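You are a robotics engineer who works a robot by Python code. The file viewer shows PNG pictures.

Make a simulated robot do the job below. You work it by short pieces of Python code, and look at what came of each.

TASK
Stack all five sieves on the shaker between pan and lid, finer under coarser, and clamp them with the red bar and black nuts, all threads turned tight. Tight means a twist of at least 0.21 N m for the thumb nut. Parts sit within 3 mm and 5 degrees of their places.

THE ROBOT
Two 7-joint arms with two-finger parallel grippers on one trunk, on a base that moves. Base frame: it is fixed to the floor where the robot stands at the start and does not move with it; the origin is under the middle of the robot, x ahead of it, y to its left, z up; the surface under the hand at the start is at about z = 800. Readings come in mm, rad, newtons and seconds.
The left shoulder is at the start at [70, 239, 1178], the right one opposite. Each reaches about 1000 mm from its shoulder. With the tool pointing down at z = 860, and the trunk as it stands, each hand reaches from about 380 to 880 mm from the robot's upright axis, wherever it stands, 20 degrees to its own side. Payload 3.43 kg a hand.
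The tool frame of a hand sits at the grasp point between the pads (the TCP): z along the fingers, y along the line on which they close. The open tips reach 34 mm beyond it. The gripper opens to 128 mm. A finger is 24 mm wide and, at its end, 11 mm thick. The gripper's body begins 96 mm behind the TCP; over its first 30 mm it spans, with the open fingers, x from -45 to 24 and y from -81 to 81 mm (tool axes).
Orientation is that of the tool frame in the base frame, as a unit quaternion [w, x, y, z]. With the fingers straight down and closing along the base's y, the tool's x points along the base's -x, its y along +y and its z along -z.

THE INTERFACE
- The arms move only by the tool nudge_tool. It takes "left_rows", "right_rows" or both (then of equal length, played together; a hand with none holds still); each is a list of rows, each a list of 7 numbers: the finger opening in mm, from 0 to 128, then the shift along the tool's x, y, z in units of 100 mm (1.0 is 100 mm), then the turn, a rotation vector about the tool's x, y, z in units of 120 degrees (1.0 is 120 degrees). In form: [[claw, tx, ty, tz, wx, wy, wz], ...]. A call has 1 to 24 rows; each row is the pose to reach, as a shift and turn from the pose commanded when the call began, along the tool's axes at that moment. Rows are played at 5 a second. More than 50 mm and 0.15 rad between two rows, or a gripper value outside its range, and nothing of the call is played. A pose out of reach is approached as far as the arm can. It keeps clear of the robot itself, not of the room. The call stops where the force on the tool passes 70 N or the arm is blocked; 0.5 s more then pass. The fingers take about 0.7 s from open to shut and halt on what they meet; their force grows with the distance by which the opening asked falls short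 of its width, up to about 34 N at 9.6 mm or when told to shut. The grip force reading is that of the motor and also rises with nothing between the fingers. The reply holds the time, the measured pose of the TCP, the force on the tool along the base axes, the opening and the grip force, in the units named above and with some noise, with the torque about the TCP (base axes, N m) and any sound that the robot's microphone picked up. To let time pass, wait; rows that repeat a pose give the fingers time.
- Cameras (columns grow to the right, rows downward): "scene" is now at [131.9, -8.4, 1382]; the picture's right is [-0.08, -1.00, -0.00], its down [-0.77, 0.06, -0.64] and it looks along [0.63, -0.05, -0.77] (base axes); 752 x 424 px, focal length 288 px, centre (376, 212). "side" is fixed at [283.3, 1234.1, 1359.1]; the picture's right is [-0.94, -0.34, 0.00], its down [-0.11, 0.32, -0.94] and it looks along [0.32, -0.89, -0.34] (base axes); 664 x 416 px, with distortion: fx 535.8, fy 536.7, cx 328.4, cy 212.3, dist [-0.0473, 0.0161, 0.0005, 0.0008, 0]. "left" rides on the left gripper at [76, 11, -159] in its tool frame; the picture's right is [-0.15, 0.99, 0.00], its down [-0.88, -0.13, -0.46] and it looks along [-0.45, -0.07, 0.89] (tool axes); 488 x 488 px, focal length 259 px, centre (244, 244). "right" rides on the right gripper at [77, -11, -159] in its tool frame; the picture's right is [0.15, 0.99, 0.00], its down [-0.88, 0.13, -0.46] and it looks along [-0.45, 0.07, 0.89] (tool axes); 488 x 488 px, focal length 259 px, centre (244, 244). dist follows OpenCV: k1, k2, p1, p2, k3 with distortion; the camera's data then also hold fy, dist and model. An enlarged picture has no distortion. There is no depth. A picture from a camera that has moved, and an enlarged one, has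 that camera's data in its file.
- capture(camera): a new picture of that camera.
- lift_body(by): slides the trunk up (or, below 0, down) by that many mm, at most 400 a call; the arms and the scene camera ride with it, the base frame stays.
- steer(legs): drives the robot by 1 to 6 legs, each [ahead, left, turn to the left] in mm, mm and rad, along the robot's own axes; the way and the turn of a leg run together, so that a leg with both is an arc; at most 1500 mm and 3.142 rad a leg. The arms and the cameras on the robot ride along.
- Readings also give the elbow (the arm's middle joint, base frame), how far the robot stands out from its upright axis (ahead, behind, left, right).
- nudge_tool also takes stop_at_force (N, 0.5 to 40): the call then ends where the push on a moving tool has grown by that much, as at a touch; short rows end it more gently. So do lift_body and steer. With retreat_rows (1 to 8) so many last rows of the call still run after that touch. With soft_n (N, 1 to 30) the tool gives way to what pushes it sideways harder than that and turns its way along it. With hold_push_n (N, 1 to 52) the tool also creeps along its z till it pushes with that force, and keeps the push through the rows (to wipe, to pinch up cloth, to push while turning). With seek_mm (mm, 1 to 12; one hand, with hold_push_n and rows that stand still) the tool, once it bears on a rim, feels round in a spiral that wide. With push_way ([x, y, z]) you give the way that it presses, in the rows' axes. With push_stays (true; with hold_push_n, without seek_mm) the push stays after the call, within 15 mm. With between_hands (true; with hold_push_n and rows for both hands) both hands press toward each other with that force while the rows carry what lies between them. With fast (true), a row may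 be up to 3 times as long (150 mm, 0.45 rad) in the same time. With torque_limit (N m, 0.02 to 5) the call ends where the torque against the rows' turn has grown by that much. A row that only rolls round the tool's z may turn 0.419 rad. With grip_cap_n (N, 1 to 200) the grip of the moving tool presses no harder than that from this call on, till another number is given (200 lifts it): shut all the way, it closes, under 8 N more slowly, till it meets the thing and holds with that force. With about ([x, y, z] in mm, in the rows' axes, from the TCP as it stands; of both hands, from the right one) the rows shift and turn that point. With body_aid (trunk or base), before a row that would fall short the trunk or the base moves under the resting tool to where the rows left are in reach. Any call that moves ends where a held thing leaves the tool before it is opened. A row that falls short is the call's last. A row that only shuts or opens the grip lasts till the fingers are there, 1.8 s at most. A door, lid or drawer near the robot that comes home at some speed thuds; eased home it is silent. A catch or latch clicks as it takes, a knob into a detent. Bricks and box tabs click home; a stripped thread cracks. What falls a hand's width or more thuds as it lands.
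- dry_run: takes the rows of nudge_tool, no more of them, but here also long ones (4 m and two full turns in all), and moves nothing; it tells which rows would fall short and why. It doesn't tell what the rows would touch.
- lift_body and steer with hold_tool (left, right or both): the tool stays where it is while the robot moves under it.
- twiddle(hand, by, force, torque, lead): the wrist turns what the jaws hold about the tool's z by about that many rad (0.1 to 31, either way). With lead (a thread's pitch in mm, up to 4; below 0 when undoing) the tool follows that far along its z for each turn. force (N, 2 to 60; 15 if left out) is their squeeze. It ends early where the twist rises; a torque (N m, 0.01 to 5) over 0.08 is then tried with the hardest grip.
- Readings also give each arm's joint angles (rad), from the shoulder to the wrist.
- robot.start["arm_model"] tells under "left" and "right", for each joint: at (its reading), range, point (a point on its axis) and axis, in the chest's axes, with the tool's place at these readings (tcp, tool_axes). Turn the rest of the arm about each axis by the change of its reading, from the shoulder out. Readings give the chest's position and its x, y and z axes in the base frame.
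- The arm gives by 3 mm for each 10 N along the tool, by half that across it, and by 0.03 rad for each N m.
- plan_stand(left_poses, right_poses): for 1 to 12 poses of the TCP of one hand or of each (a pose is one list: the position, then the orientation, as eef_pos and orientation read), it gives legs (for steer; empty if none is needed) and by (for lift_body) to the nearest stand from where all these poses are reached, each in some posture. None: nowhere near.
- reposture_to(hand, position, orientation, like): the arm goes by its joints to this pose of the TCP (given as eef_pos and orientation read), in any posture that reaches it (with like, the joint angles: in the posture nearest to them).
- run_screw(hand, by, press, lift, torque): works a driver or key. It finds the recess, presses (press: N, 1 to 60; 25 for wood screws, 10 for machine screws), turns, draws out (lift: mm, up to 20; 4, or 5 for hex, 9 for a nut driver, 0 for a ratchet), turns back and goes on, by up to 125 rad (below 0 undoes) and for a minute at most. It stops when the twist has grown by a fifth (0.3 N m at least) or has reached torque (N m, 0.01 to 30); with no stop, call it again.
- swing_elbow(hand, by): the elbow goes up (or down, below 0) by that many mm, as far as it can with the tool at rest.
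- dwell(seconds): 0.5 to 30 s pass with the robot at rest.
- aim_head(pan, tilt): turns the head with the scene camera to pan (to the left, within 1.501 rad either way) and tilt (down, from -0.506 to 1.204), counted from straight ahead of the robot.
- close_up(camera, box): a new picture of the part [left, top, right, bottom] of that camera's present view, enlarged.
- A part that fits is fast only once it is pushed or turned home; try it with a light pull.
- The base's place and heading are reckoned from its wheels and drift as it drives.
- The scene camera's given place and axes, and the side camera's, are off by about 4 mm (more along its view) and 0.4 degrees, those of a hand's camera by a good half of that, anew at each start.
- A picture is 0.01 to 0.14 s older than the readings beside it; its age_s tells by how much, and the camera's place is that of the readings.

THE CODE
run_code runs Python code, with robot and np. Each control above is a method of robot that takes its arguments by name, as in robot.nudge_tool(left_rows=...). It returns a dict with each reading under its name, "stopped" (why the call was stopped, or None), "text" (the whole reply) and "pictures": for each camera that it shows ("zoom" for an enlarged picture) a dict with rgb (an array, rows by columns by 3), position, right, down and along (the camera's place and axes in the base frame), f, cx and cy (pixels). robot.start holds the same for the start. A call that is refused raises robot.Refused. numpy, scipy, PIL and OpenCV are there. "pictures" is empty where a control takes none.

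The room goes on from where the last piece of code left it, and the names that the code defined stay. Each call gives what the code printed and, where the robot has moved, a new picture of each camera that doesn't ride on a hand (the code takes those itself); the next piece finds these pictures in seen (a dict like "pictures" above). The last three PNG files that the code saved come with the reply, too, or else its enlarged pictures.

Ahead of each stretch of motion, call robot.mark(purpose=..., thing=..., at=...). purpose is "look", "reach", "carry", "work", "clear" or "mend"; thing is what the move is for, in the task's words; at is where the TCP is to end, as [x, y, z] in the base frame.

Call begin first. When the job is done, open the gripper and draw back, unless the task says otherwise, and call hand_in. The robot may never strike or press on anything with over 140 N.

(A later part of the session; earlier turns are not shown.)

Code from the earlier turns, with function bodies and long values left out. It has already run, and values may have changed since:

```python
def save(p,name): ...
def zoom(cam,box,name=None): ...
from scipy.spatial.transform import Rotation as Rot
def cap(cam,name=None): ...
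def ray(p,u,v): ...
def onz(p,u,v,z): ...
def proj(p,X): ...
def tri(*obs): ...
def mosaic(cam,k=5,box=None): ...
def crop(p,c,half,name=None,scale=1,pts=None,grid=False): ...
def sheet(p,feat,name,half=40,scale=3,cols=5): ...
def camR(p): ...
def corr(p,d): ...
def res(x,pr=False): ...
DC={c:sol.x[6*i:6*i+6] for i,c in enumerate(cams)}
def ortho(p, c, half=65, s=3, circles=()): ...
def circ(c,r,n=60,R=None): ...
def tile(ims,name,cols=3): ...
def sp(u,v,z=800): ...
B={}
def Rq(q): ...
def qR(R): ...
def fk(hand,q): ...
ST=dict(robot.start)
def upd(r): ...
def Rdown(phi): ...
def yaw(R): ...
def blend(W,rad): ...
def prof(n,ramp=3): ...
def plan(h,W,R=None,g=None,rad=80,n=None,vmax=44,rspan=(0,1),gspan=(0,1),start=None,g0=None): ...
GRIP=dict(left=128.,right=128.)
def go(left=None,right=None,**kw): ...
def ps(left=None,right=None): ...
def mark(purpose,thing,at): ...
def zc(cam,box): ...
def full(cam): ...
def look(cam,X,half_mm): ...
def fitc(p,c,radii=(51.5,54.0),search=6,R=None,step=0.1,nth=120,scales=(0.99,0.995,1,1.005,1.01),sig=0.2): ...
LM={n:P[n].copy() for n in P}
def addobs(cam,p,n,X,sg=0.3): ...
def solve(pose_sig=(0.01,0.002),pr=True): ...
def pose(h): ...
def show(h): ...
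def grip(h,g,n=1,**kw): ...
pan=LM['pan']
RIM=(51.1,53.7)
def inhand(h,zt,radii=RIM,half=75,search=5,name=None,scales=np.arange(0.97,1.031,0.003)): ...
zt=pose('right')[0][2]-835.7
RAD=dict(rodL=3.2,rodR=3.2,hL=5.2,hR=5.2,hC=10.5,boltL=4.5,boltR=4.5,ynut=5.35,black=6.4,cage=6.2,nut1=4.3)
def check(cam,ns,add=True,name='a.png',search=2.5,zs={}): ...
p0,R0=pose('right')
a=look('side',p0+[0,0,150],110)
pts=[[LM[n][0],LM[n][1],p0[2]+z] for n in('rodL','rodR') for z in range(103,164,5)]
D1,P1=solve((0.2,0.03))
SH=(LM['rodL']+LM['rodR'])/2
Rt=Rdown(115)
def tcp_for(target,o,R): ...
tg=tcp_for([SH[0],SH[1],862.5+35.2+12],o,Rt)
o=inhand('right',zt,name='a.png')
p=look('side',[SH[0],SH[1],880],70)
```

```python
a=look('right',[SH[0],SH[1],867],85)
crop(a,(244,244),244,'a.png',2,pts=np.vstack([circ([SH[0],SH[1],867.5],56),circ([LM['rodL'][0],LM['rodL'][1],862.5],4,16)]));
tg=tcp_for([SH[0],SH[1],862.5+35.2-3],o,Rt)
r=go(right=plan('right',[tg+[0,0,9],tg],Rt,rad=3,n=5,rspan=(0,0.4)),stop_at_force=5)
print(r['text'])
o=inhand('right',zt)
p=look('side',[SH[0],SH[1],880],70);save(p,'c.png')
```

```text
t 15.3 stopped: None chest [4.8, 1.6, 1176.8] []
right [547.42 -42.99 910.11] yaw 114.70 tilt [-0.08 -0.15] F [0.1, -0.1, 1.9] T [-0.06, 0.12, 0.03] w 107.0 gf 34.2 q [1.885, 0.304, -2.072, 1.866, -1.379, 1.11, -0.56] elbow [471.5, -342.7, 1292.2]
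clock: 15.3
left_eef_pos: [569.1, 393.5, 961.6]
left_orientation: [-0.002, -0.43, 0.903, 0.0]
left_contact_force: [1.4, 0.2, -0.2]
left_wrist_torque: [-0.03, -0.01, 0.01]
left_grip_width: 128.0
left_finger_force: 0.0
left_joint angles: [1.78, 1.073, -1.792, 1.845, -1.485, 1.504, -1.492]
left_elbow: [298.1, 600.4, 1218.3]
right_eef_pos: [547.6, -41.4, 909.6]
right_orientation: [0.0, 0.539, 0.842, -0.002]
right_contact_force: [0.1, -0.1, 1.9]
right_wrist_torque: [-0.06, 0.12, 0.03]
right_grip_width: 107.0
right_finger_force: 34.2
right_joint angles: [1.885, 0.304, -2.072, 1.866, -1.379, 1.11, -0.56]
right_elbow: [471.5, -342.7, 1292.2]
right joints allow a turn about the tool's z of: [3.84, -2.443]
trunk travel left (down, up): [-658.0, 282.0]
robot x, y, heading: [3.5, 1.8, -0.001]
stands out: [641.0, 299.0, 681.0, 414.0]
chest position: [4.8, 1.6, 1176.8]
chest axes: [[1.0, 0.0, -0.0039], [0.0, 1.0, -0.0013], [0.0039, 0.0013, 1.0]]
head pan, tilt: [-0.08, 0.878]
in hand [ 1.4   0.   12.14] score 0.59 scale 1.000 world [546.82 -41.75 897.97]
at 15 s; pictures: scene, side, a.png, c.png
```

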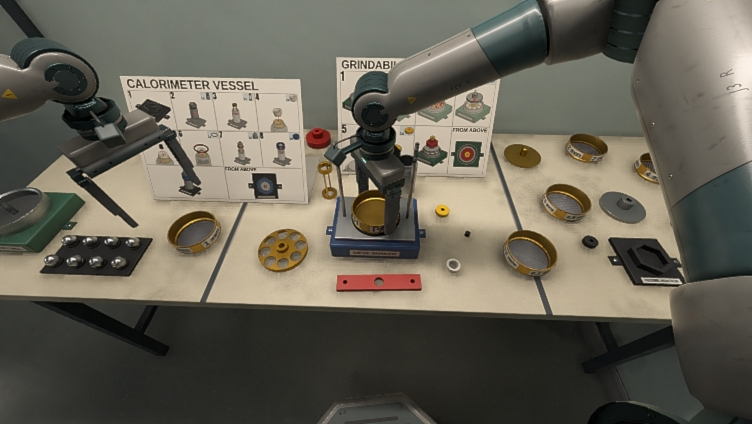

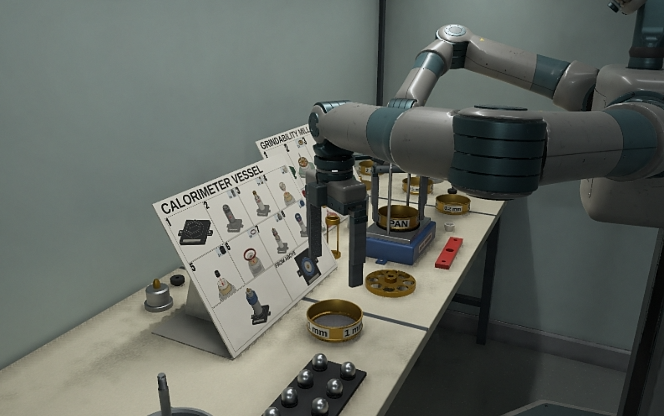

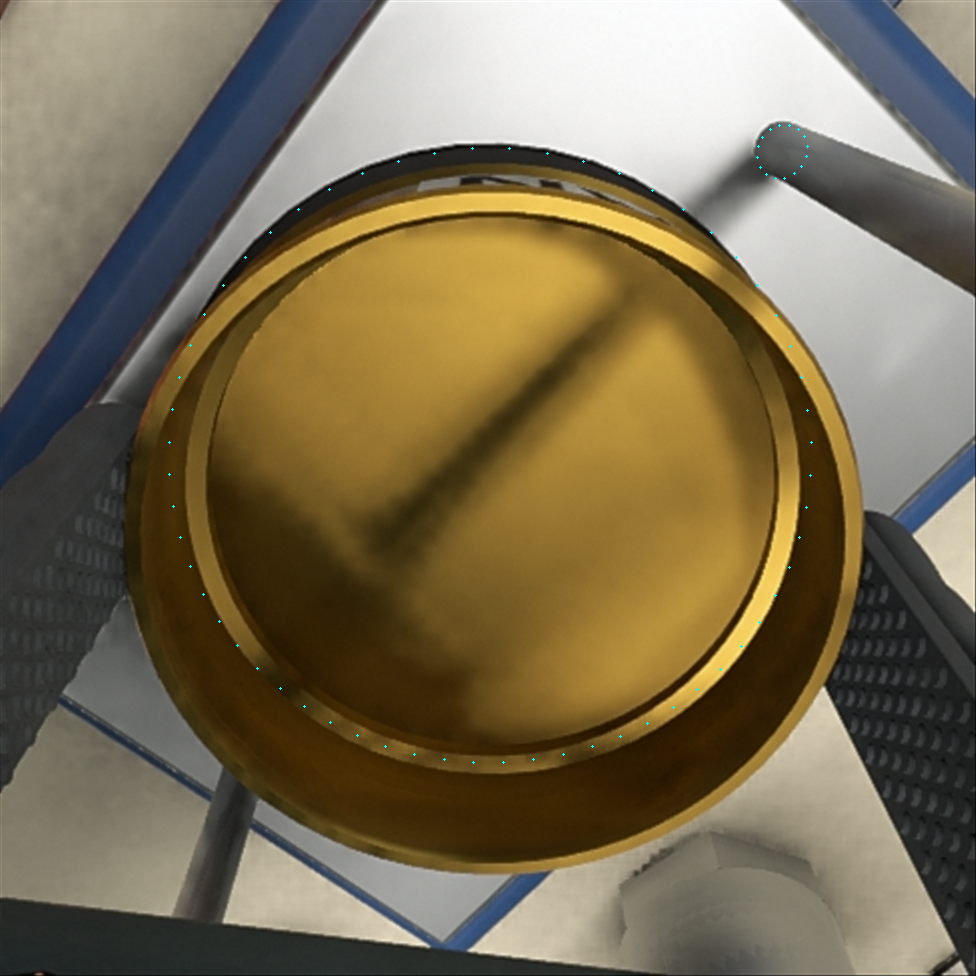

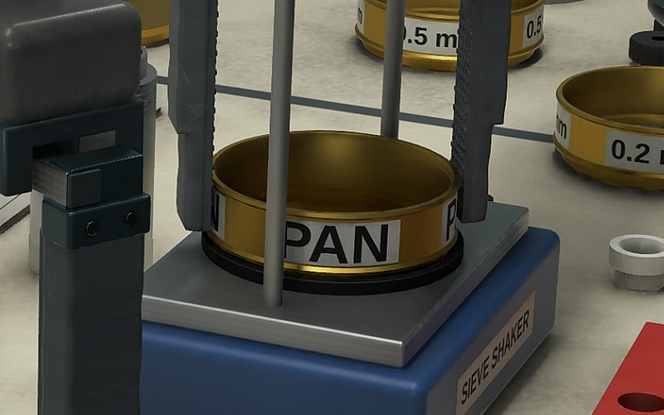

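```python
def seg(a,b,d=4):
    a=np.array(a,float);b=np.array(b,float);return np.linspace(a,b,int(np.linalg.norm(b-a)/d)+2)
B['millBL']=np.array([760,44,801.]);B['millBR']=np.array([712,-372,801.])
STACK=[898.]
def obstacles():
    O={}
    O['rods']=np.vstack([seg([LM[n][0],LM[n][1],862],LM[n]) for n in('rodL','rodR')])
    for b in('calo','mill'):
        O[b]=np.vstack([seg(B[b+'BL']*(1-t)+B[b+'TL']*t,B[b+'BR']*(1-t)+B[b+'TR']*t,10) for t in np.linspace(0,1,25)])
    O['stack']=np.vstack([circ([SH[0],SH[1],z],54) for z in np.arange(STACK[-1],862,-10)])
    O['vessel']=np.vstack([circ(B['vessel'],30),circ(LM['holder'],18)])
    return O
def clearance(h,rows,held=None,start=None,g0=None):
    p0,R0=start if start is not None else pose(h);rows=np.array([[GRIP[h] if g0 is None else g0,0,0,0,0,0,0]]+rows);O=obstacles();out={}
    tt=np.linspace(0,len(rows)-1,4*len(rows));rr=np.stack([np.interp(tt,np.arange(len(rows)),rows[:,j]) for j in range(7)],1)
    cy=11 if h=='left' else -11
    for t,w in zip(tt,rr):
        p=p0+R0@w[1:4]*100;R=R0@Rot.from_rotvec(w[4:]*np.radians(120)).as_matrix();g=w[0]/2
        if held: g=max(g,held[3] if len(held)>3 else held[0])
        boxes=[((-15,g,-96),(15,g+18,34)),((-15,-g-18,-96),(15,-g,34)),((-45,-75,-150),(27,75,-96)),((-45,-45,-280),(45,45,-150)),((40,cy-22,-195),(102,cy+22,-147))]
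        for n,X in O.items():
            Y=(X-p)@R;d=min(np.linalg.norm(np.maximum(np.maximum(np.array(lo)-Y,Y-np.array(hi)),0),axis=1).min() for lo,hi in boxes)
            if held: d=min(d,np.hypot(np.maximum(np.hypot(Y[:,0],Y[:,1])-held[0],0),np.maximum(np.maximum(held[1]-Y[:,2],Y[:,2]-held[2]),0)).min())
            if n=='rods': d-=4
            if n not in out or d<out[n][0]: out[n]=(round(float(d),1),round(float(t),1))
    print('clearance',out,'rows',len(rows)-1);return min(v[0] for v in out.values())
p0=pose('right')[0]
mark('clear','pan',[p0[0],p0[1],1030])
r=grip('right',128)
a=look('right',[SH[0],SH[1],898],75);TOP=fitc(a,[SH[0],SH[1],898],RIM,scales=np.arange(0.97,1.031,0.003));print('pan on shaker',TOP);TOP=TOP[0]
s=LM['s02'];print(fitc(look('scene',s,70),s,RIM))
rows=plan('right',[[p0[0],p0[1],1090],[s[0],s[1],1050],[s[0],s[1],890]],115,rad=[80,120])
assert clearance('right',rows)>5
mark('reach','0.2 mm sieve',[s[0],s[1],847])
r=go(right=rows)
a=look('right',s,90);X=fitc(a,s,RIM);print(X,s);crop(a,(244,244),244,'a.png',1.3,pts=circ(X[0],53.7));
```

```text
t 16.8 stopped: None chest [5.1, 1.7, 1176.7] []
right [547.31 -42.97 910.42] yaw 114.70 tilt [-0.12 -0.17] F [0.0, -0.3, 0.1] T [-0.02, -0.01, 0.01] w 128.0 gf 0.0 q [1.887, 0.305, -2.072, 1.866, -1.379, 1.112, -0.56] elbow [471.5, -342.7, 1292.2]
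pan on shaker (array([546.79, -41.64, 898.  ]), np.float64(0.58), np.float64(1.0))
(array([ 447.33, -381.49,  835.87]), np.float64(0.58), 0.995)
clearance {'rods': (11.0, 2.9), 'calo': (140.5, 0.0), 'mill': (144.6, 0.0), 'stack': (9.4, 0.0), 'vessel': (79.2, 1.2)} rows 18
t 21.4 stopped: None chest [4.4, -0.3, 1177.7] []
right [ 449.68 -381.61  884.76] yaw 115.33 tilt [0.33 0.18] F [-0.6, -1.0, -0.1] T [0.02, 0.0, -0.01] w 128.0 gf 0.0 q [1.897, 1.222, -2.15, 2.229, -1.656, 1.283, -1.023] elbow [238.8, -631.9, 1217.6]
(array([ 447.83, -381.39,  835.87]), np.float64(0.64), 1) [ 447.13 -381.59  835.87]
at 21 s; pictures: scene, side, a.png
```

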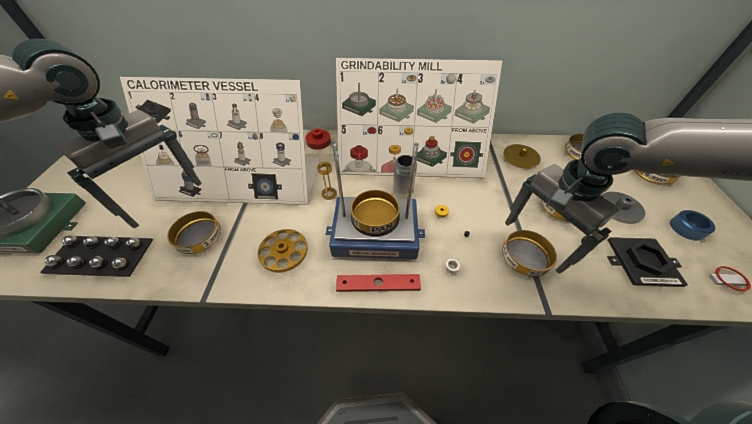

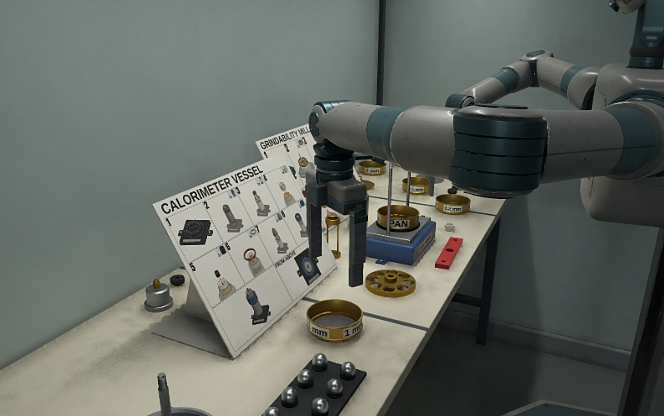

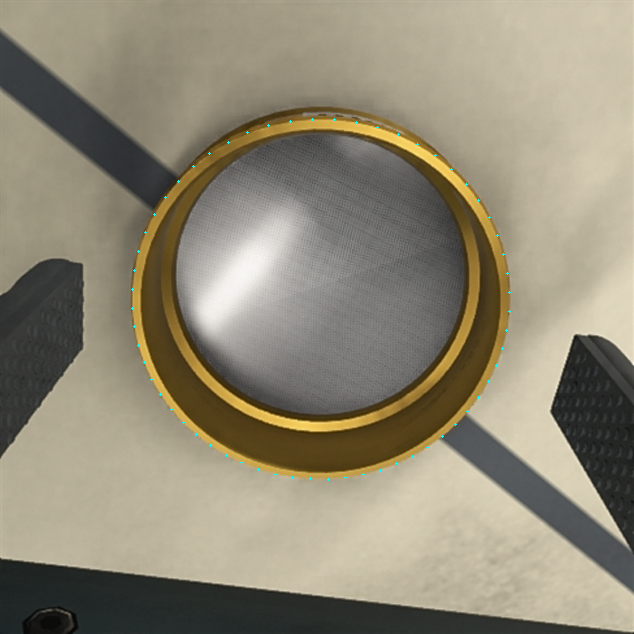

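```python
CMD={h:pose(h) for h in('left','right')}
for h in CMD: CMD[h]=(CMD[h][0]-[0,0,1],CMD[h][1])
def go(left=None,right=None,free=True,**kw):
    a={}
    if left is not None: a['left_rows']=left;GRIP['left']=left[-1][0]
    if right is not None: a['right_rows']=right;GRIP['right']=right[-1][0]
    r=upd(robot.nudge_tool(**a,**kw))
    known=('clock','left_','right_','left joints','right joints','trunk','robot x','stands','chest','head')
    print('t',r.get('clock'),'stopped:',r['stopped'],'chest',ST['chest position'],[l for l in r['text'].split('\n') if not l.startswith(known)])
    for h in ('left','right'):
        if h+'_rows' in a:
            show(h);w=np.array(a[h+'_rows'][-1]);p0,R0=CMD[h];p=p0+R0@w[1:4]*100;R=R0@Rot.from_rotvec(w[4:]*np.radians(120)).as_matrix()
            pm,Rm=pose(h)
            k_=1 if (r['stopped'] or 'hold_push_n' in kw or 'soft_n' in kw) else (0.3 if free and 'stop_at_force' not in kw and np.abs(w[1:]).max()>0 else 0)
            if k_==0.3: print('   track err',pm-p)
            CMD[h]=(p+k_*(pm-p),R@Rot.from_rotvec(k_*Rot.from_matrix(R.T@Rm).as_rotvec()).as_matrix())
    return r
ZT={};OH={}
def take(h,X,phi):
    r=go(**{h:plan(h,[[X[0],X[1],847]],phi,vmax=22,start=CMD[h])});assert not r['stopped']
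    grip(h,94);assert 103<ST[h+'_grip_width']<110
    ZT[h]=pose(h)[0][2]-X[2];OH[h]=inhand(h,ZT[h])
def carry(h,thing,phi,via,rad):
    Rt=Rdown(phi);tg=tcp_for([TOP[0],TOP[1],TOP[2]+35+6],OH[h],Rt);p0=CMD[h][0]
    W=[[p0[0],p0[1],via[0]]]+via[1:]+[[tg[0],tg[1],1150],tg]
    rows=plan(h,W,Rt,rad=rad,start=CMD[h],vmax=46,rspan=(0.08,0.55))
    assert clearance(h,rows,held=(54,ZT[h],ZT[h]+35))>4 and len(rows)<=24
    mark('carry',thing,tg-[0,0,13])
    r=go(**{h:rows});OH[h]=inhand(h,ZT[h],name='a.png');print('TOP',TOP)
take('right',X[0],115)
```

```text
t 22.4 stopped: None chest [2.8, -0.8, 1174.5] []
right [ 448.31 -381.26  848.58] yaw 114.80 tilt [-0.09  0.05] F [0.3, 0.7, 0.3] T [-0.01, -0.03, 0.03] w 128.0 gf 0.0 q [1.796, 1.21, -2.131, 2.21, -1.717, 1.243, -1.002] elbow [245.1, -628.9, 1196.6]
   track err [0.49 0.13 1.58]
t 22.9 stopped: None chest [2.8, -0.8, 1174.5] []
right [ 448.13 -381.12  848.06] yaw 114.78 tilt [-0.15  0.04] F [0.1, 0.0, -0.9] T [-0.02, -0.03, -0.02] w 107.3 gf 34.2 q [1.796, 1.21, -2.131, 2.21, -1.717, 1.243, -1.0] elbow [244.0, -628.6, 1195.9]
in hand [-0.9   0.   12.19] score 0.58 scale 1.003 world [ 448.47 -381.93  835.87]
at 23 s; pictures: scene, side, 321_zoom.png
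```

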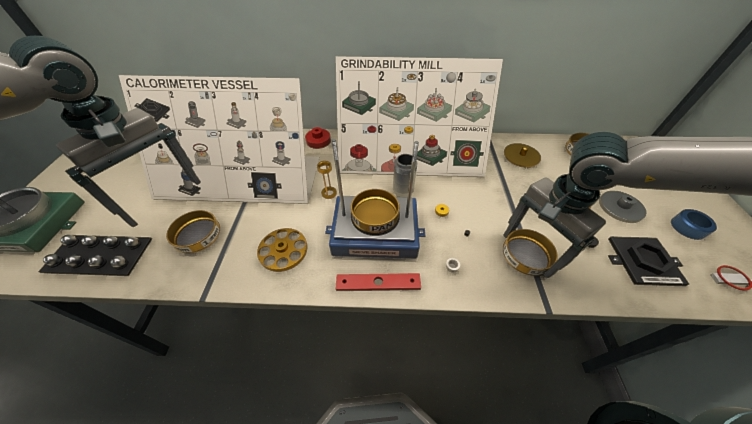

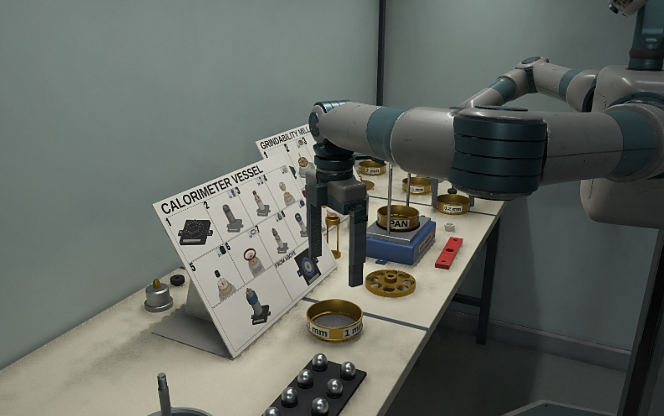

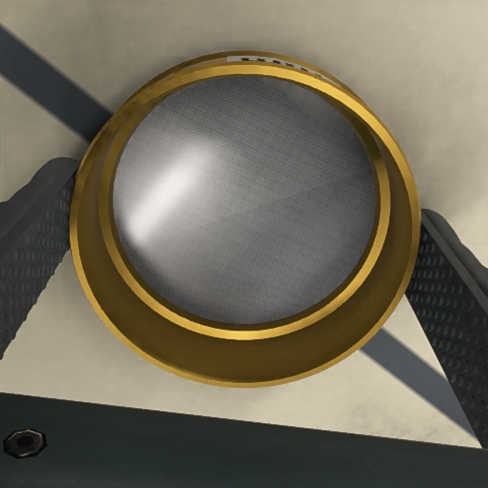

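```python
h='right';tg=tcp_for([TOP[0],TOP[1],TOP[2]+41],OH[h],Rt);p0=CMD[h][0]
for via,rad in (([480,-200,1150],[100,100,45]),([460,-150,1150],[120,120,45]),([460,-150,1150],[120,120,55])):
    rows=plan(h,[[p0[0],p0[1],960],via,[tg[0],tg[1],1150],tg],Rt,rad=rad,start=CMD[h],vmax=46)
    clearance(h,rows,held=(54,ZT[h],ZT[h]+35))
```

```text
clearance {'rods': (8.8, 13.5), 'calo': (155.3, 19.0), 'mill': (172.4, 19.0), 'stack': (6.4, 19.0), 'vessel': (71.8, 19.0)} rows 19
clearance {'rods': (9.7, 13.5), 'calo': (155.3, 19.0), 'mill': (172.4, 19.0), 'stack': (6.4, 19.0), 'vessel': (71.8, 19.0)} rows 19
clearance {'rods': (8.1, 13.5), 'calo': (155.3, 19.0), 'mill': (172.4, 19.0), 'stack': (6.4, 19.0), 'vessel': (71.8, 19.0)} rows 19
at 23 s; pictures: none, as the robot has not moved
```

```python
def plan(h,W,R=None,g=None,rad=80,n=None,vmax=44,rspan=(0,1),gspan=(0,1),start=None,g0=None,slow=()):
    p0,R0=start if start is not None else pose(h)
    if R is None: R=R0
    if np.isscalar(R): R=Rdown(R)
    pts,s=blend([p0]+list(W),rad);rv=Rot.from_matrix(R0.T@R).as_rotvec()
    ss=np.linspace(0,s[-1],600);XX=np.stack([np.interp(ss,s,pts[:,j]) for j in range(3)],1);v=np.ones(600)
    for c_,r_,f_ in slow: v=np.minimum(v,f_+(1-f_)*np.clip((np.linalg.norm(XX-np.array(c_),axis=1)-0.35*r_)/(0.65*r_),0,1))
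    tt=np.r_[0,np.cumsum(1/v[1:])];tt/=tt[-1]
    if g0 is None: g0=GRIP[h]
    if g is None: g=g0
    def build(n):
        u=np.interp(prof(n),tt,ss)/s[-1];X=np.stack([np.interp(u*s[-1],s,pts[:,j]) for j in range(3)],1)
        w=np.clip((u-rspan[0])/(rspan[1]-rspan[0]),0,1);wg=np.clip((u-gspan[0])/(gspan[1]-gspan[0]),0,1)
        ok=np.linalg.norm(np.diff(np.vstack([p0,X]),axis=0),axis=1).max()<=vmax and np.diff(np.r_[0,w]).max()*np.linalg.norm(rv)<=0.14
        return ok,[[float(g0+(g-g0)*wg[i])]+[float(v) for v in R0.T@(X[i]-p0)/100]+[float(v) for v in rv*w[i]/np.radians(120)] for i in range(n)]
    if n is not None: return build(n)[1]
    for n in range(2,80):
        ok,rows=build(n)
        if ok: return rows
def carry(h,thing,phi,via,rad,dry=False,ztop=1155):
    Rt=Rdown(phi);tg=tcp_for([TOP[0],TOP[1],TOP[2]+35+7],OH[h],Rt);p0=CMD[h][0]
    W=[[p0[0],p0[1],via[0]]]+via[1:]+[[tg[0],tg[1],ztop],tg]
    rows=plan(h,W,Rt,rad=rad,start=CMD[h],vmax=48,rspan=(0.08,0.55),slow=[([tg[0],tg[1],ztop-15],110,0.4)])
    assert clearance(h,rows,held=(54,ZT[h],ZT[h]+35))>4 and len(rows)<=24
    t_=robot.dry_run(**{h+'_rows':rows})['text'];print(t_);assert t_.startswith('every')
    if dry: return
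    mark('carry',thing,tg-[0,0,14])
    r=go(**{h:rows});OH[h]=inhand(h,ZT[h],name='a.png');print('TOP',TOP)
carry('right','0.2 mm sieve',115,[950,[455,-130,1155]],[120,120,45])
p=look('side',[SH[0],SH[1],910],70);save(p,'c.png')
```

```text
clearance {'rods': (12.3, 22.0), 'calo': (155.5, 22.0), 'mill': (172.8, 22.0), 'stack': (7.4, 22.0), 'vessel': (71.8, 22.0)} rows 22
every row is in reach
t 28.3 stopped: None chest [5.2, 0.8, 1178.1] []
right [545.54 -40.11 954.95] yaw 114.71 tilt [-0.26  0.06] F [1.7, 0.3, -1.3] T [0.01, 0.01, 0.01] w 107.3 gf 33.5 q [1.883, 0.344, -1.937, 1.869, -1.353, 1.244, -0.565] elbow [467.2, -354.1, 1294.9]
   track err [-0.88  0.72  2.76]
in hand [-0.8  -0.   12.19] score 0.59 scale 1.003 world [545.82 -40.82 942.76]
TOP [546.79 -41.64 898.  ]
at 28 s; pictures: scene, side, a.png, c.png
```

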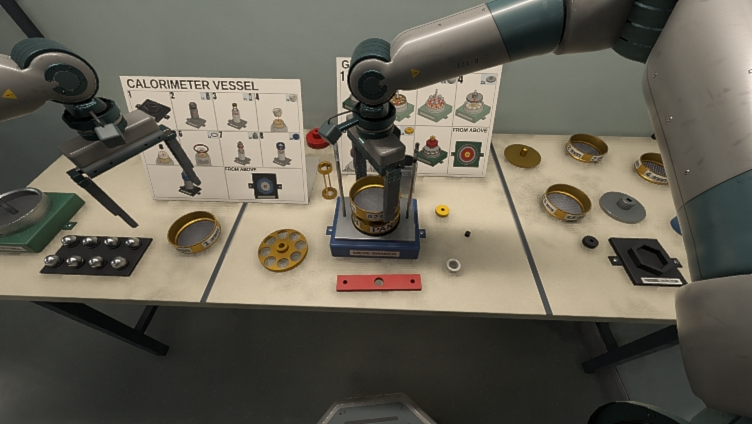

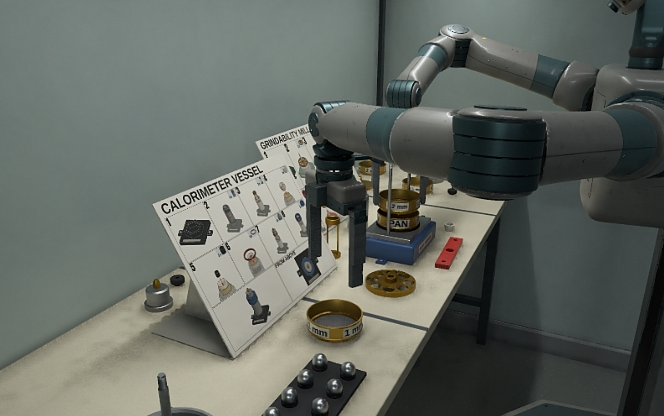

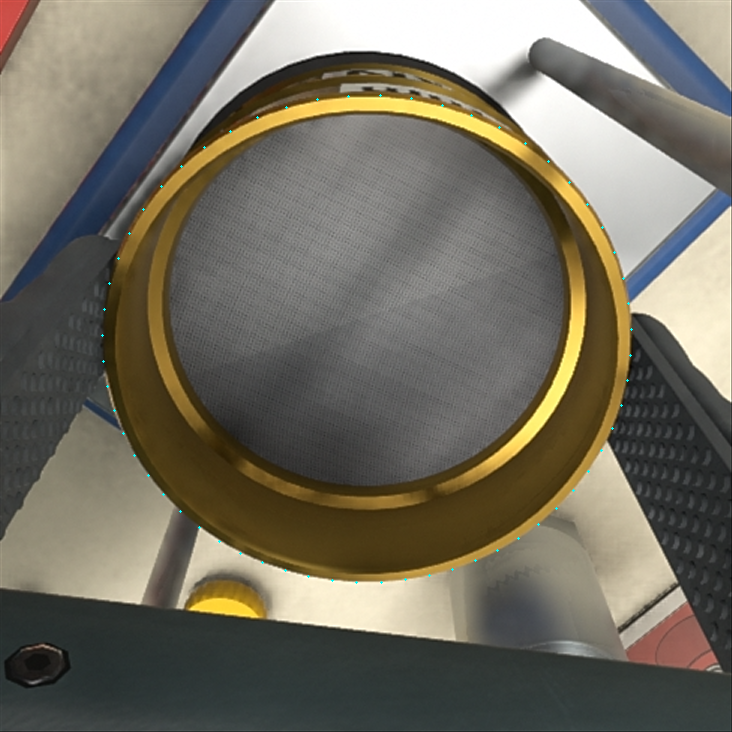

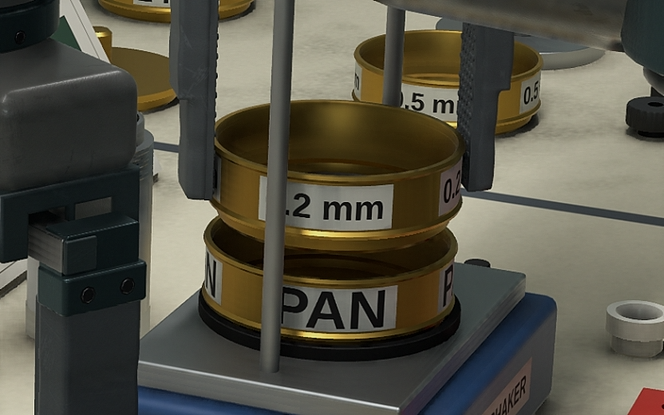

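```python
def nest(h,phi,dz=28-4,gain=0.75):
    Rt=Rdown(phi);p,R=pose(h);tg=tcp_for([TOP[0],TOP[1],TOP[2]+dz],OH[h],Rt);tg[:2]=p[:2]+gain*(tg[:2]-p[:2])
    d=p[2]-tg[2]
    r=go(**{h:plan(h,[tg+[0,0,d*0.7],tg],Rt,rad=3,n=int(d/4.5)+2,rspan=(0,0.3))},stop_at_force=6)
    inhand(h,ZT[h])
    p=look('side',[SH[0],SH[1],TOP[2]],75);save(p,'c.png')
nest('right',115)
```

```text
t 30.3 stopped: stopped in row 6 (right hand): the force on the tool changed by as much as was asked; the commanded pose now lies on the row's line, as far along as the tool got chest [5.2, 0.7, 1178.0] ["stopped in row 6 (right hand): the force on the tool changed by as much as was asked; the commanded pose now lies on the row's line, as far along as the tool got"]
right [546.67 -41.09 937.51] yaw 115.39 tilt [-0.2   0.14] F [0.6, -0.1, -0.7] T [0.03, 0.04, -0.02] w 107.3 gf 34.0 q [1.854, 0.342, -1.95, 1.869, -1.388, 1.227, -0.567] elbow [470.3, -355.0, 1278.5]
in hand [-0.9  -0.1  12.19] score 0.59 scale 1.003 world [546.92 -41.91 925.31]
at 30 s; pictures: scene, side, c.png
```

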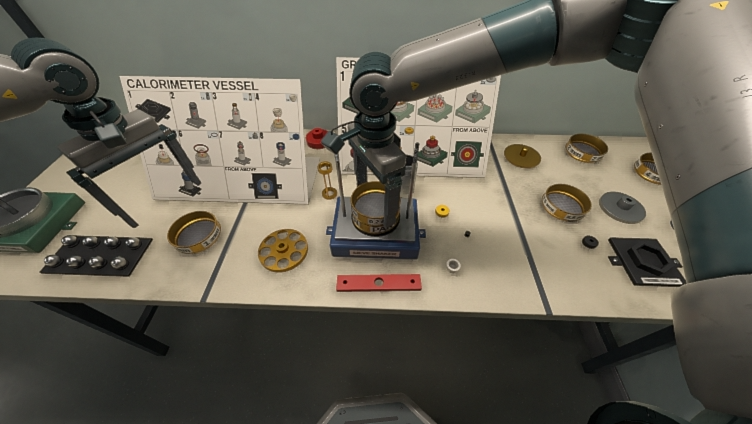

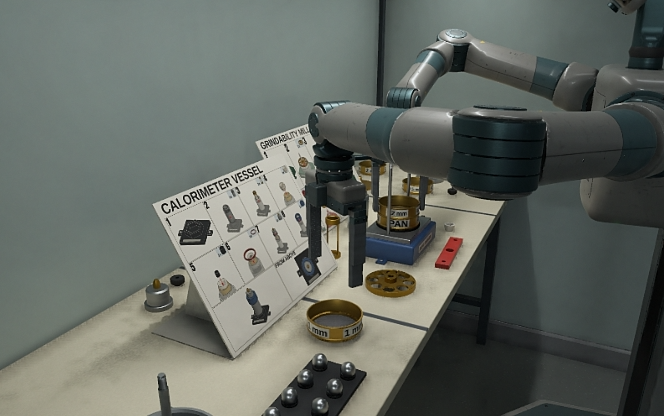

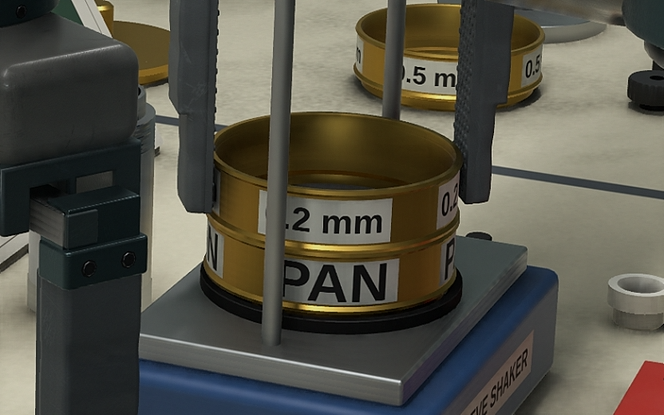

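```python
def release(h,thing):
    global TOP
    p0=pose(h)[0];mark('clear',thing,[p0[0],p0[1],1050])
    grip(h,128);c=[SH[0],SH[1],TOP[2]+27]
    a=look(h,c,75);f_=fitc(a,c,RIM,scales=np.arange(0.97,1.031,0.003));print('top of stack',f_);TOP=f_[0];STACK.append(TOP[2])
def seesieve(h,s):
    a=look(h,s,90);X=fitc(a,s,RIM);print(X,s);crop(a,(244,244),244,'a.png',1.3,pts=circ(X[0],53.7));return X[0]
release('right','0.2 mm sieve')
s=LM['s05'];p0=CMD['right'][0]
rows=plan('right',[[p0[0],p0[1],1120],[s[0],s[1],1070],[s[0],s[1],885]],115,rad=[90,140],start=CMD['right'],vmax=48)
assert clearance('right',rows)>5
mark('reach','0.5 mm sieve',[s[0],s[1],847])
r=go(right=rows)
X=seesieve('right',s)
```

```text
t 30.9 stopped: None chest [5.0, 0.8, 1178.1] []
right [546.05 -41.47 936.51] yaw 115.32 tilt [ 0.18 -0.05] F [-1.0, 0.3, -0.1] T [-0.02, 0.0, 0.0] w 128.2 gf 0.2 q [1.855, 0.342, -1.953, 1.876, -1.395, 1.225, -0.559] elbow [471.4, -354.0, 1284.6]
top of stack (array([546.49, -41.94, 925.  ]), np.float64(0.57), np.float64(0.994))
clearance {'rods': (12.5, 0.0), 'calo': (144.6, 0.0), 'mill': (141.8, 20.0), 'stack': (9.8, 0.0), 'vessel': (78.8, 0.0)} rows 20
t 35.7 stopped: None chest [4.6, 0.5, 1176.6] []
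right [ 584.3  -542.31  884.8 ] yaw 114.77 tilt [0.53 0.01] F [0.0, 0.9, 0.9] T [0.0, 0.02, -0.02] w 128.2 gf 0.1 q [1.798, 1.173, -2.04, 1.555, -1.482, 1.3, -1.653] elbow [260.2, -624.0, 1204.4]
   track err [-2.37 -1.77 -0.2 ]
(array([ 585.78, -538.94,  835.87]), np.float64(0.64), 0.995) [ 586.68 -540.54  835.87]
at 36 s; pictures: scene, side, a.png
```

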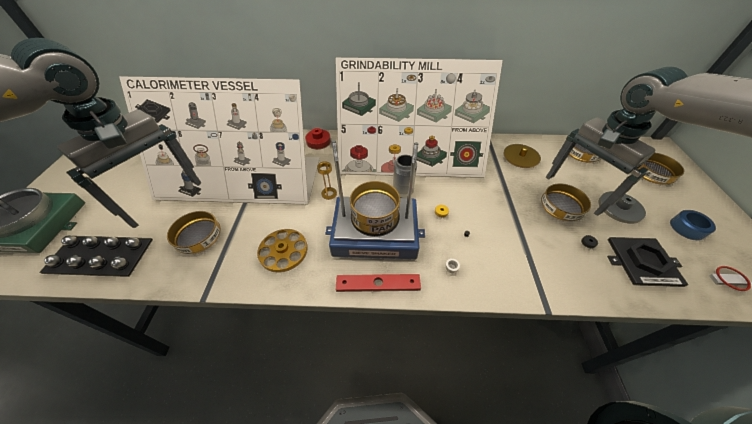

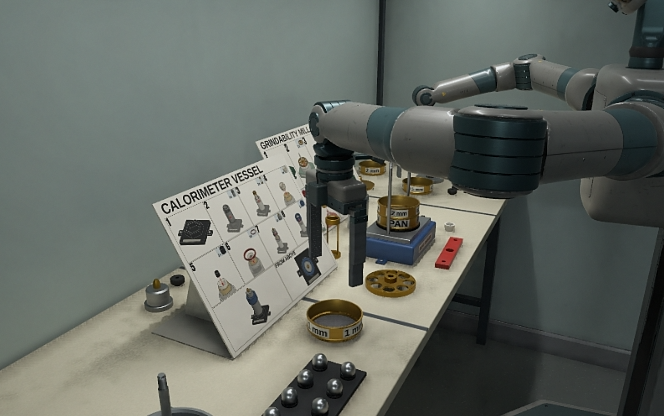

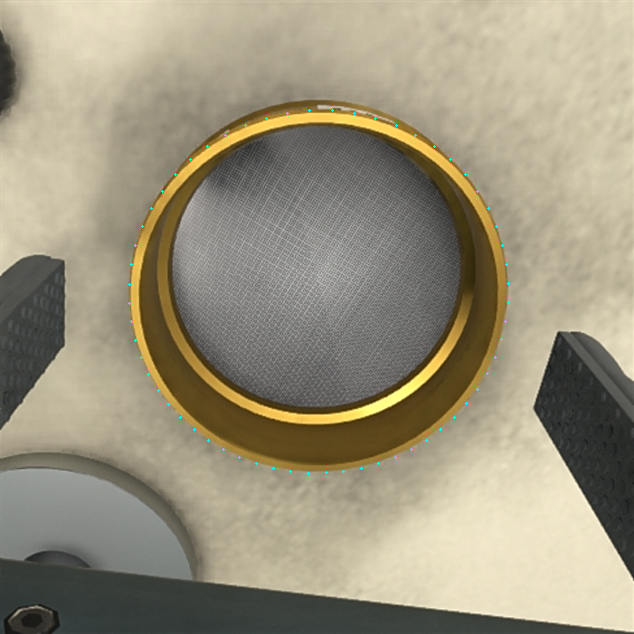

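```python
take('right',X,115)
carry('right','0.5 mm sieve',115,[940,[480,-160,1155]],[120,120,45])
```

```text
t 36.7 stopped: None chest [4.5, 0.5, 1176.6] []
right [ 584.98 -540.56  847.35] yaw 114.88 tilt [0.37 0.03] F [-0.8, 0.6, -0.7] T [0.02, 0.0, -0.02] w 128.2 gf 0.1 q [1.721, 1.157, -2.046, 1.539, -1.499, 1.229, -1.648] elbow [270.1, -618.6, 1196.6]
   track err [-0.79 -1.62  0.35]
t 37.3 stopped: None chest [4.6, 0.5, 1176.6] []
right [ 585.27 -540.08  847.5 ] yaw 114.90 tilt [0.29 0.02] F [-1.2, 0.0, 0.4] T [-0.02, -0.06, 0.02] w 106.6 gf 34.2 q [1.721, 1.155, -2.046, 1.539, -1.499, 1.23, -1.648] elbow [270.1, -618.6, 1196.6]
in hand [-0.5  -0.1  11.64] score 0.57 scale 1.000 world [ 585.45 -540.57  835.87]
clearance {'rods': (12.4, 24.0), 'calo': (164.1, 24.0), 'mill': (141.9, 0.0), 'stack': (7.2, 24.0), 'vessel': (75.5, 24.0)} rows 24
every row is in reach
t 43.3 stopped: None chest [6.4, 0.6, 1178.2] []
right [549.2  -39.89 977.9 ] yaw 114.89 tilt [0.41 0.02] F [0.5, -0.9, -1.2] T [0.03, -0.01, -0.03] w 106.6 gf 34.0 q [1.915, 0.351, -1.915, 1.871, -1.326, 1.271, -0.576] elbow [461.0, -359.4, 1305.8]
   track err [ 2.83  1.56 -0.74]
in hand [-0.5   0.   11.64] score 0.62 scale 1.000 world [549.5  -40.34 966.26]
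TOP [546.49 -41.94 925.  ]
at 43 s; pictures: scene, side, a.png
```

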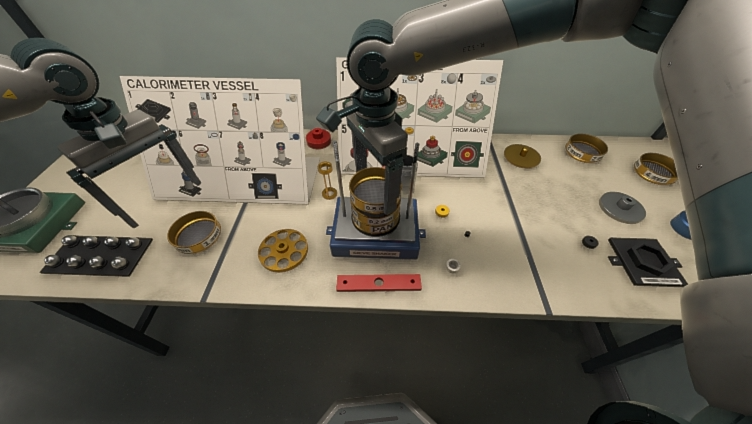

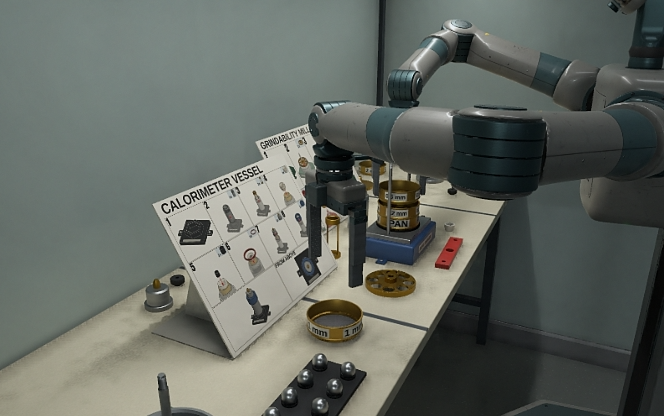

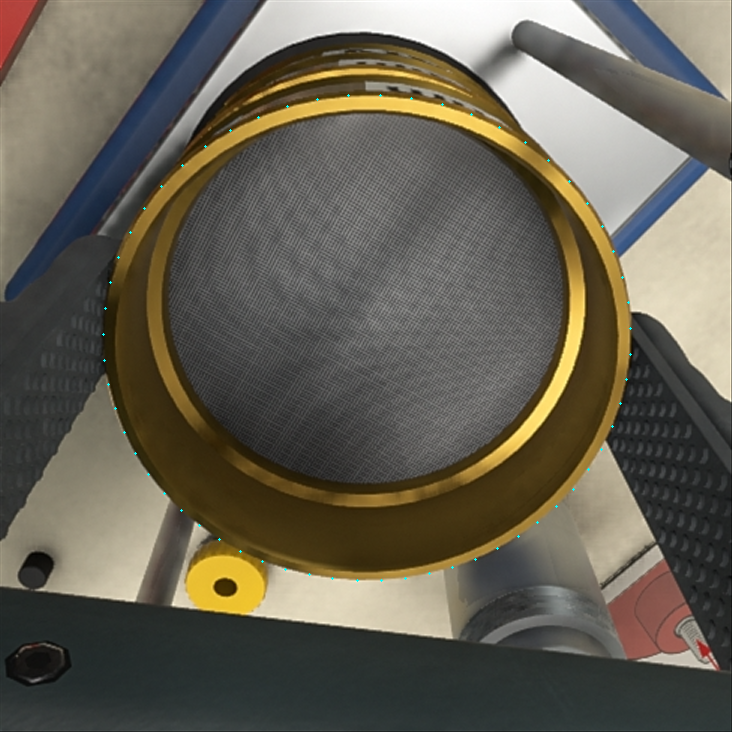

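```python
def nest(h,phi,dz=27-4,gain=0.9):
    Rt=Rdown(phi);p,R=pose(h);tg=tcp_for([TOP[0],TOP[1],TOP[2]+dz],OH[h],Rt);tg[:2]=p[:2]+gain*(tg[:2]-p[:2])
    d=p[2]-tg[2]
    r=go(**{h:plan(h,[tg+[0,0,d-2.5],tg],Rt,rad=2,n=int(d/4.5)+3,rspan=(0,0.25))},stop_at_force=6)
    inhand(h,ZT[h])
    p=look('side',[SH[0],SH[1],TOP[2]],75);save(p,'c.png')
nest('right',115)
```

```text
t 45.0 stopped: stopped in row 6 (right hand): the force on the tool changed by as much as was asked; the commanded pose now lies on the row's line, as far along as the tool got chest [6.2, 0.6, 1178.1] ["stopped in row 6 (right hand): the force on the tool changed by as much as was asked; the commanded pose now lies on the row's line, as far along as the tool got"]
right [542.95 -43.56 970.45] yaw 114.85 tilt [-0.35 -0.18] F [-0.9, 1.0, 0.3] T [-0.04, 0.04, 0.0] w 106.6 gf 34.0 q [1.902, 0.356, -1.918, 1.878, -1.33, 1.271, -0.572] elbow [464.7, -358.0, 1300.0]
in hand [-0.5   0.   11.64] score 0.6 scale 1.000 world [543.09 -44.05 958.82]
at 45 s; pictures: scene, side, c.png
```

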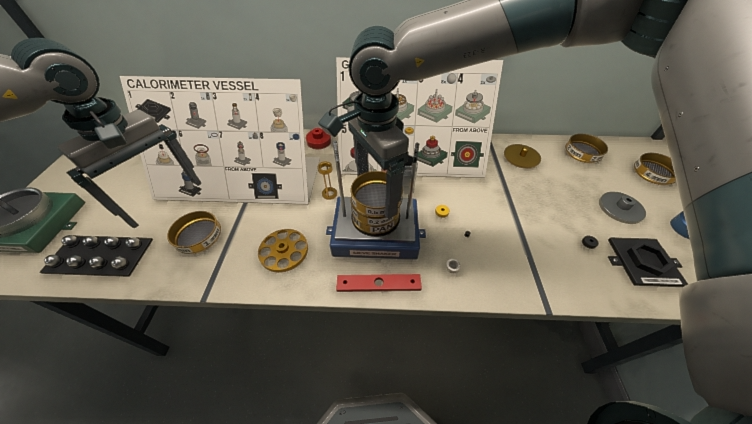

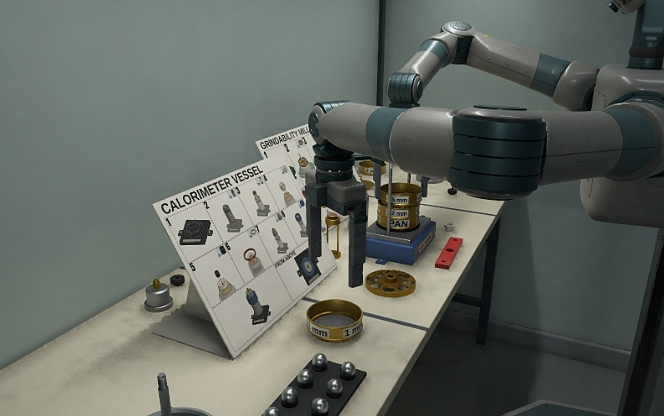

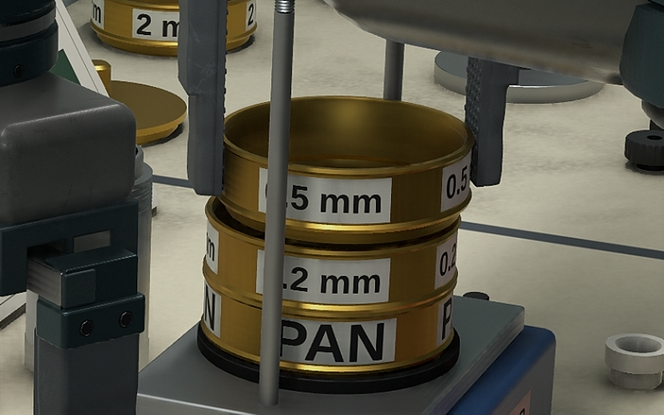

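```python
p,R=pose('right');print(p,np.degrees(R[:2,2]))
tg=tcp_for([TOP[0],TOP[1],TOP[2]+23],OH['right'],R);d=(tg-p)*[0.85,0.85,1];print(d)
mark('mend','0.5 mm sieve',tg+[0,0,4])
r=go(right=plan('right',[p+[d[0],d[1],1.0],p+d],R,rad=1,n=7),stop_at_force=6)
inhand('right',ZT['right'])
p=look('side',[SH[0],SH[1],TOP[2]],75);save(p,'c.png')
```

```text
[542.95 -43.56 970.45] [-0.35 -0.18]
[  2.89   1.79 -10.82]
t 47.1 stopped: stopped in row 7 (right hand): the force on the tool changed by as much as was asked; the commanded pose now lies on the row's line, as far along as the tool got chest [6.3, 0.6, 1178.1] ["stopped in row 7 (right hand): the force on the tool changed by as much as was asked; the commanded pose now lies on the row's line, as far along as the tool got"]
right [546.88 -41.29 962.74] yaw 114.86 tilt [0.27 0.06] F [-1.5, 0.0, -0.4] T [0.0, -0.03, -0.03] w 106.6 gf 33.7 q [1.888, 0.351, -1.923, 1.873, -1.354, 1.26, -0.565] elbow [466.7, -358.0, 1298.9]
in hand [-0.5  -0.   11.64] score 0.6 scale 1.000 world [547.15 -41.73 951.11]
at 47 s; pictures: scene, side, c.png
```

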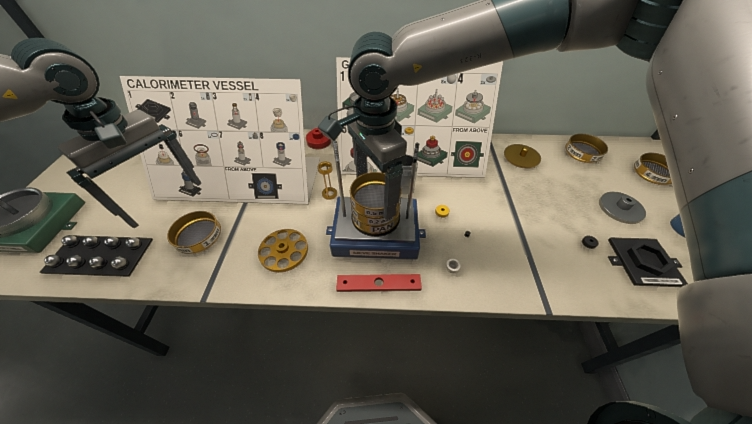

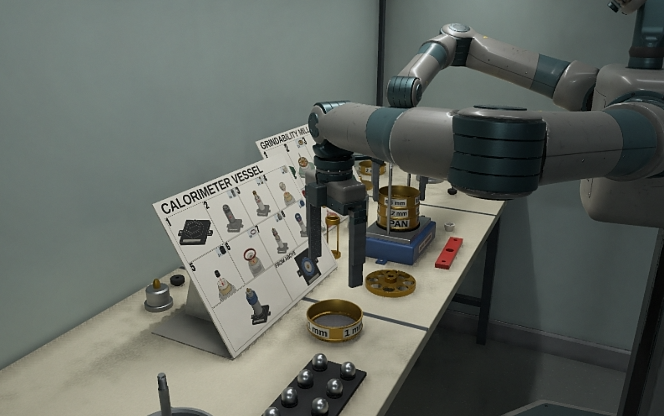

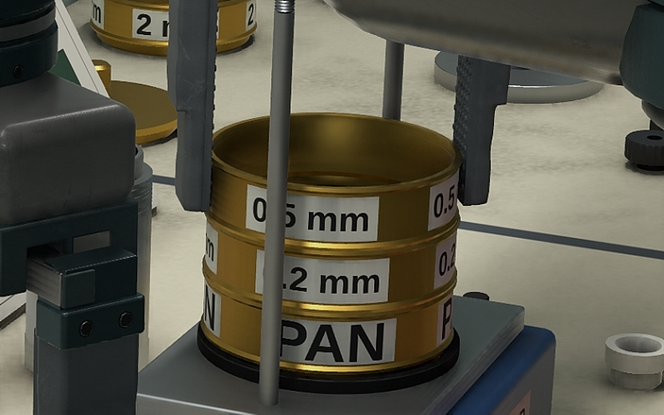

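```python
release('right','0.5 mm sieve');TOP[2]=951.3;STACK[-1]=951.3
s=LM['s1'];X=seesieve('left',s);p0=CMD['right'][0]
rows=plan('right',[[p0[0],p0[1],1120],[620,-440,1090],[697,-537,990]],115,rad=[90,140],start=CMD['right'],vmax=48)
assert clearance('right',rows)>5
ll=plan('left',[[X[0],X[1],880]],231,start=CMD['left'],n=7);ll=[[128.,0,0,0,0,0,0]]*(len(rows)-7)+ll
print(robot.dry_run(left_rows=ll,right_rows=rows)['text'])
mark('reach','1 mm sieve',[X[0],X[1],847])
r=go(right=rows,left=ll)
X=seesieve('left',s);cap('right','b.png');
```

```text
t 47.7 stopped: None chest [6.3, 0.6, 1178.2] []
right [546.93 -41.84 961.2 ] yaw 115.33 tilt [-0.3  -0.01] F [-0.4, -0.8, 0.1] T [0.0, 0.0, 0.0] w 127.8 gf 0.2 q [1.885, 0.353, -1.922, 1.869, -1.347, 1.264, -0.581] elbow [465.5, -359.1, 1295.9]
top of stack (array([547.59, -40.84, 952.  ]), np.float64(0.59), np.float64(0.991))
(array([570.5 , 387.43, 835.88]), np.float64(0.64), 0.995) [570.9  387.43 835.88]
clearance {'rods': (11.4, 1.0), 'calo': (150.2, 0.0), 'mill': (95.1, 14.1), 'stack': (9.2, 1.2), 'vessel': (81.9, 0.0)} rows 17
every row is in reach
t 52.3 stopped: None chest [4.7, -0.1, 1178.5] []
left [570.74 386.44 881.99] yaw 230.99 tilt [-0.05 -0.16] F [-0.5, 0.7, -0.6] T [-0.02, -0.01, 0.02] w 128.0 gf 0.0 q [1.641, 1.056, -1.826, 1.838, -1.59, 1.372, -1.471] elbow [308.6, 597.4, 1185.5]
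   track err [ 0.24 -0.99  1.99]
right [ 698.14 -538.13  987.77] yaw 115.27 tilt [-0.45  0.01] F [-0.3, 0.8, -0.1] T [0.0, -0.03, -0.01] w 127.8 gf 0.0 q [1.812, 0.89, -1.906, 1.065, -1.368, 1.52, -1.868] elbow [355.9, -550.9, 1238.9]
   track err [ 1.14 -1.13 -2.23]
(array([571.1 , 386.53, 835.88]), np.float64(0.57), 0.995) [570.9  387.43 835.88]
at 52 s; pictures: scene, side, a.png, b.png
```

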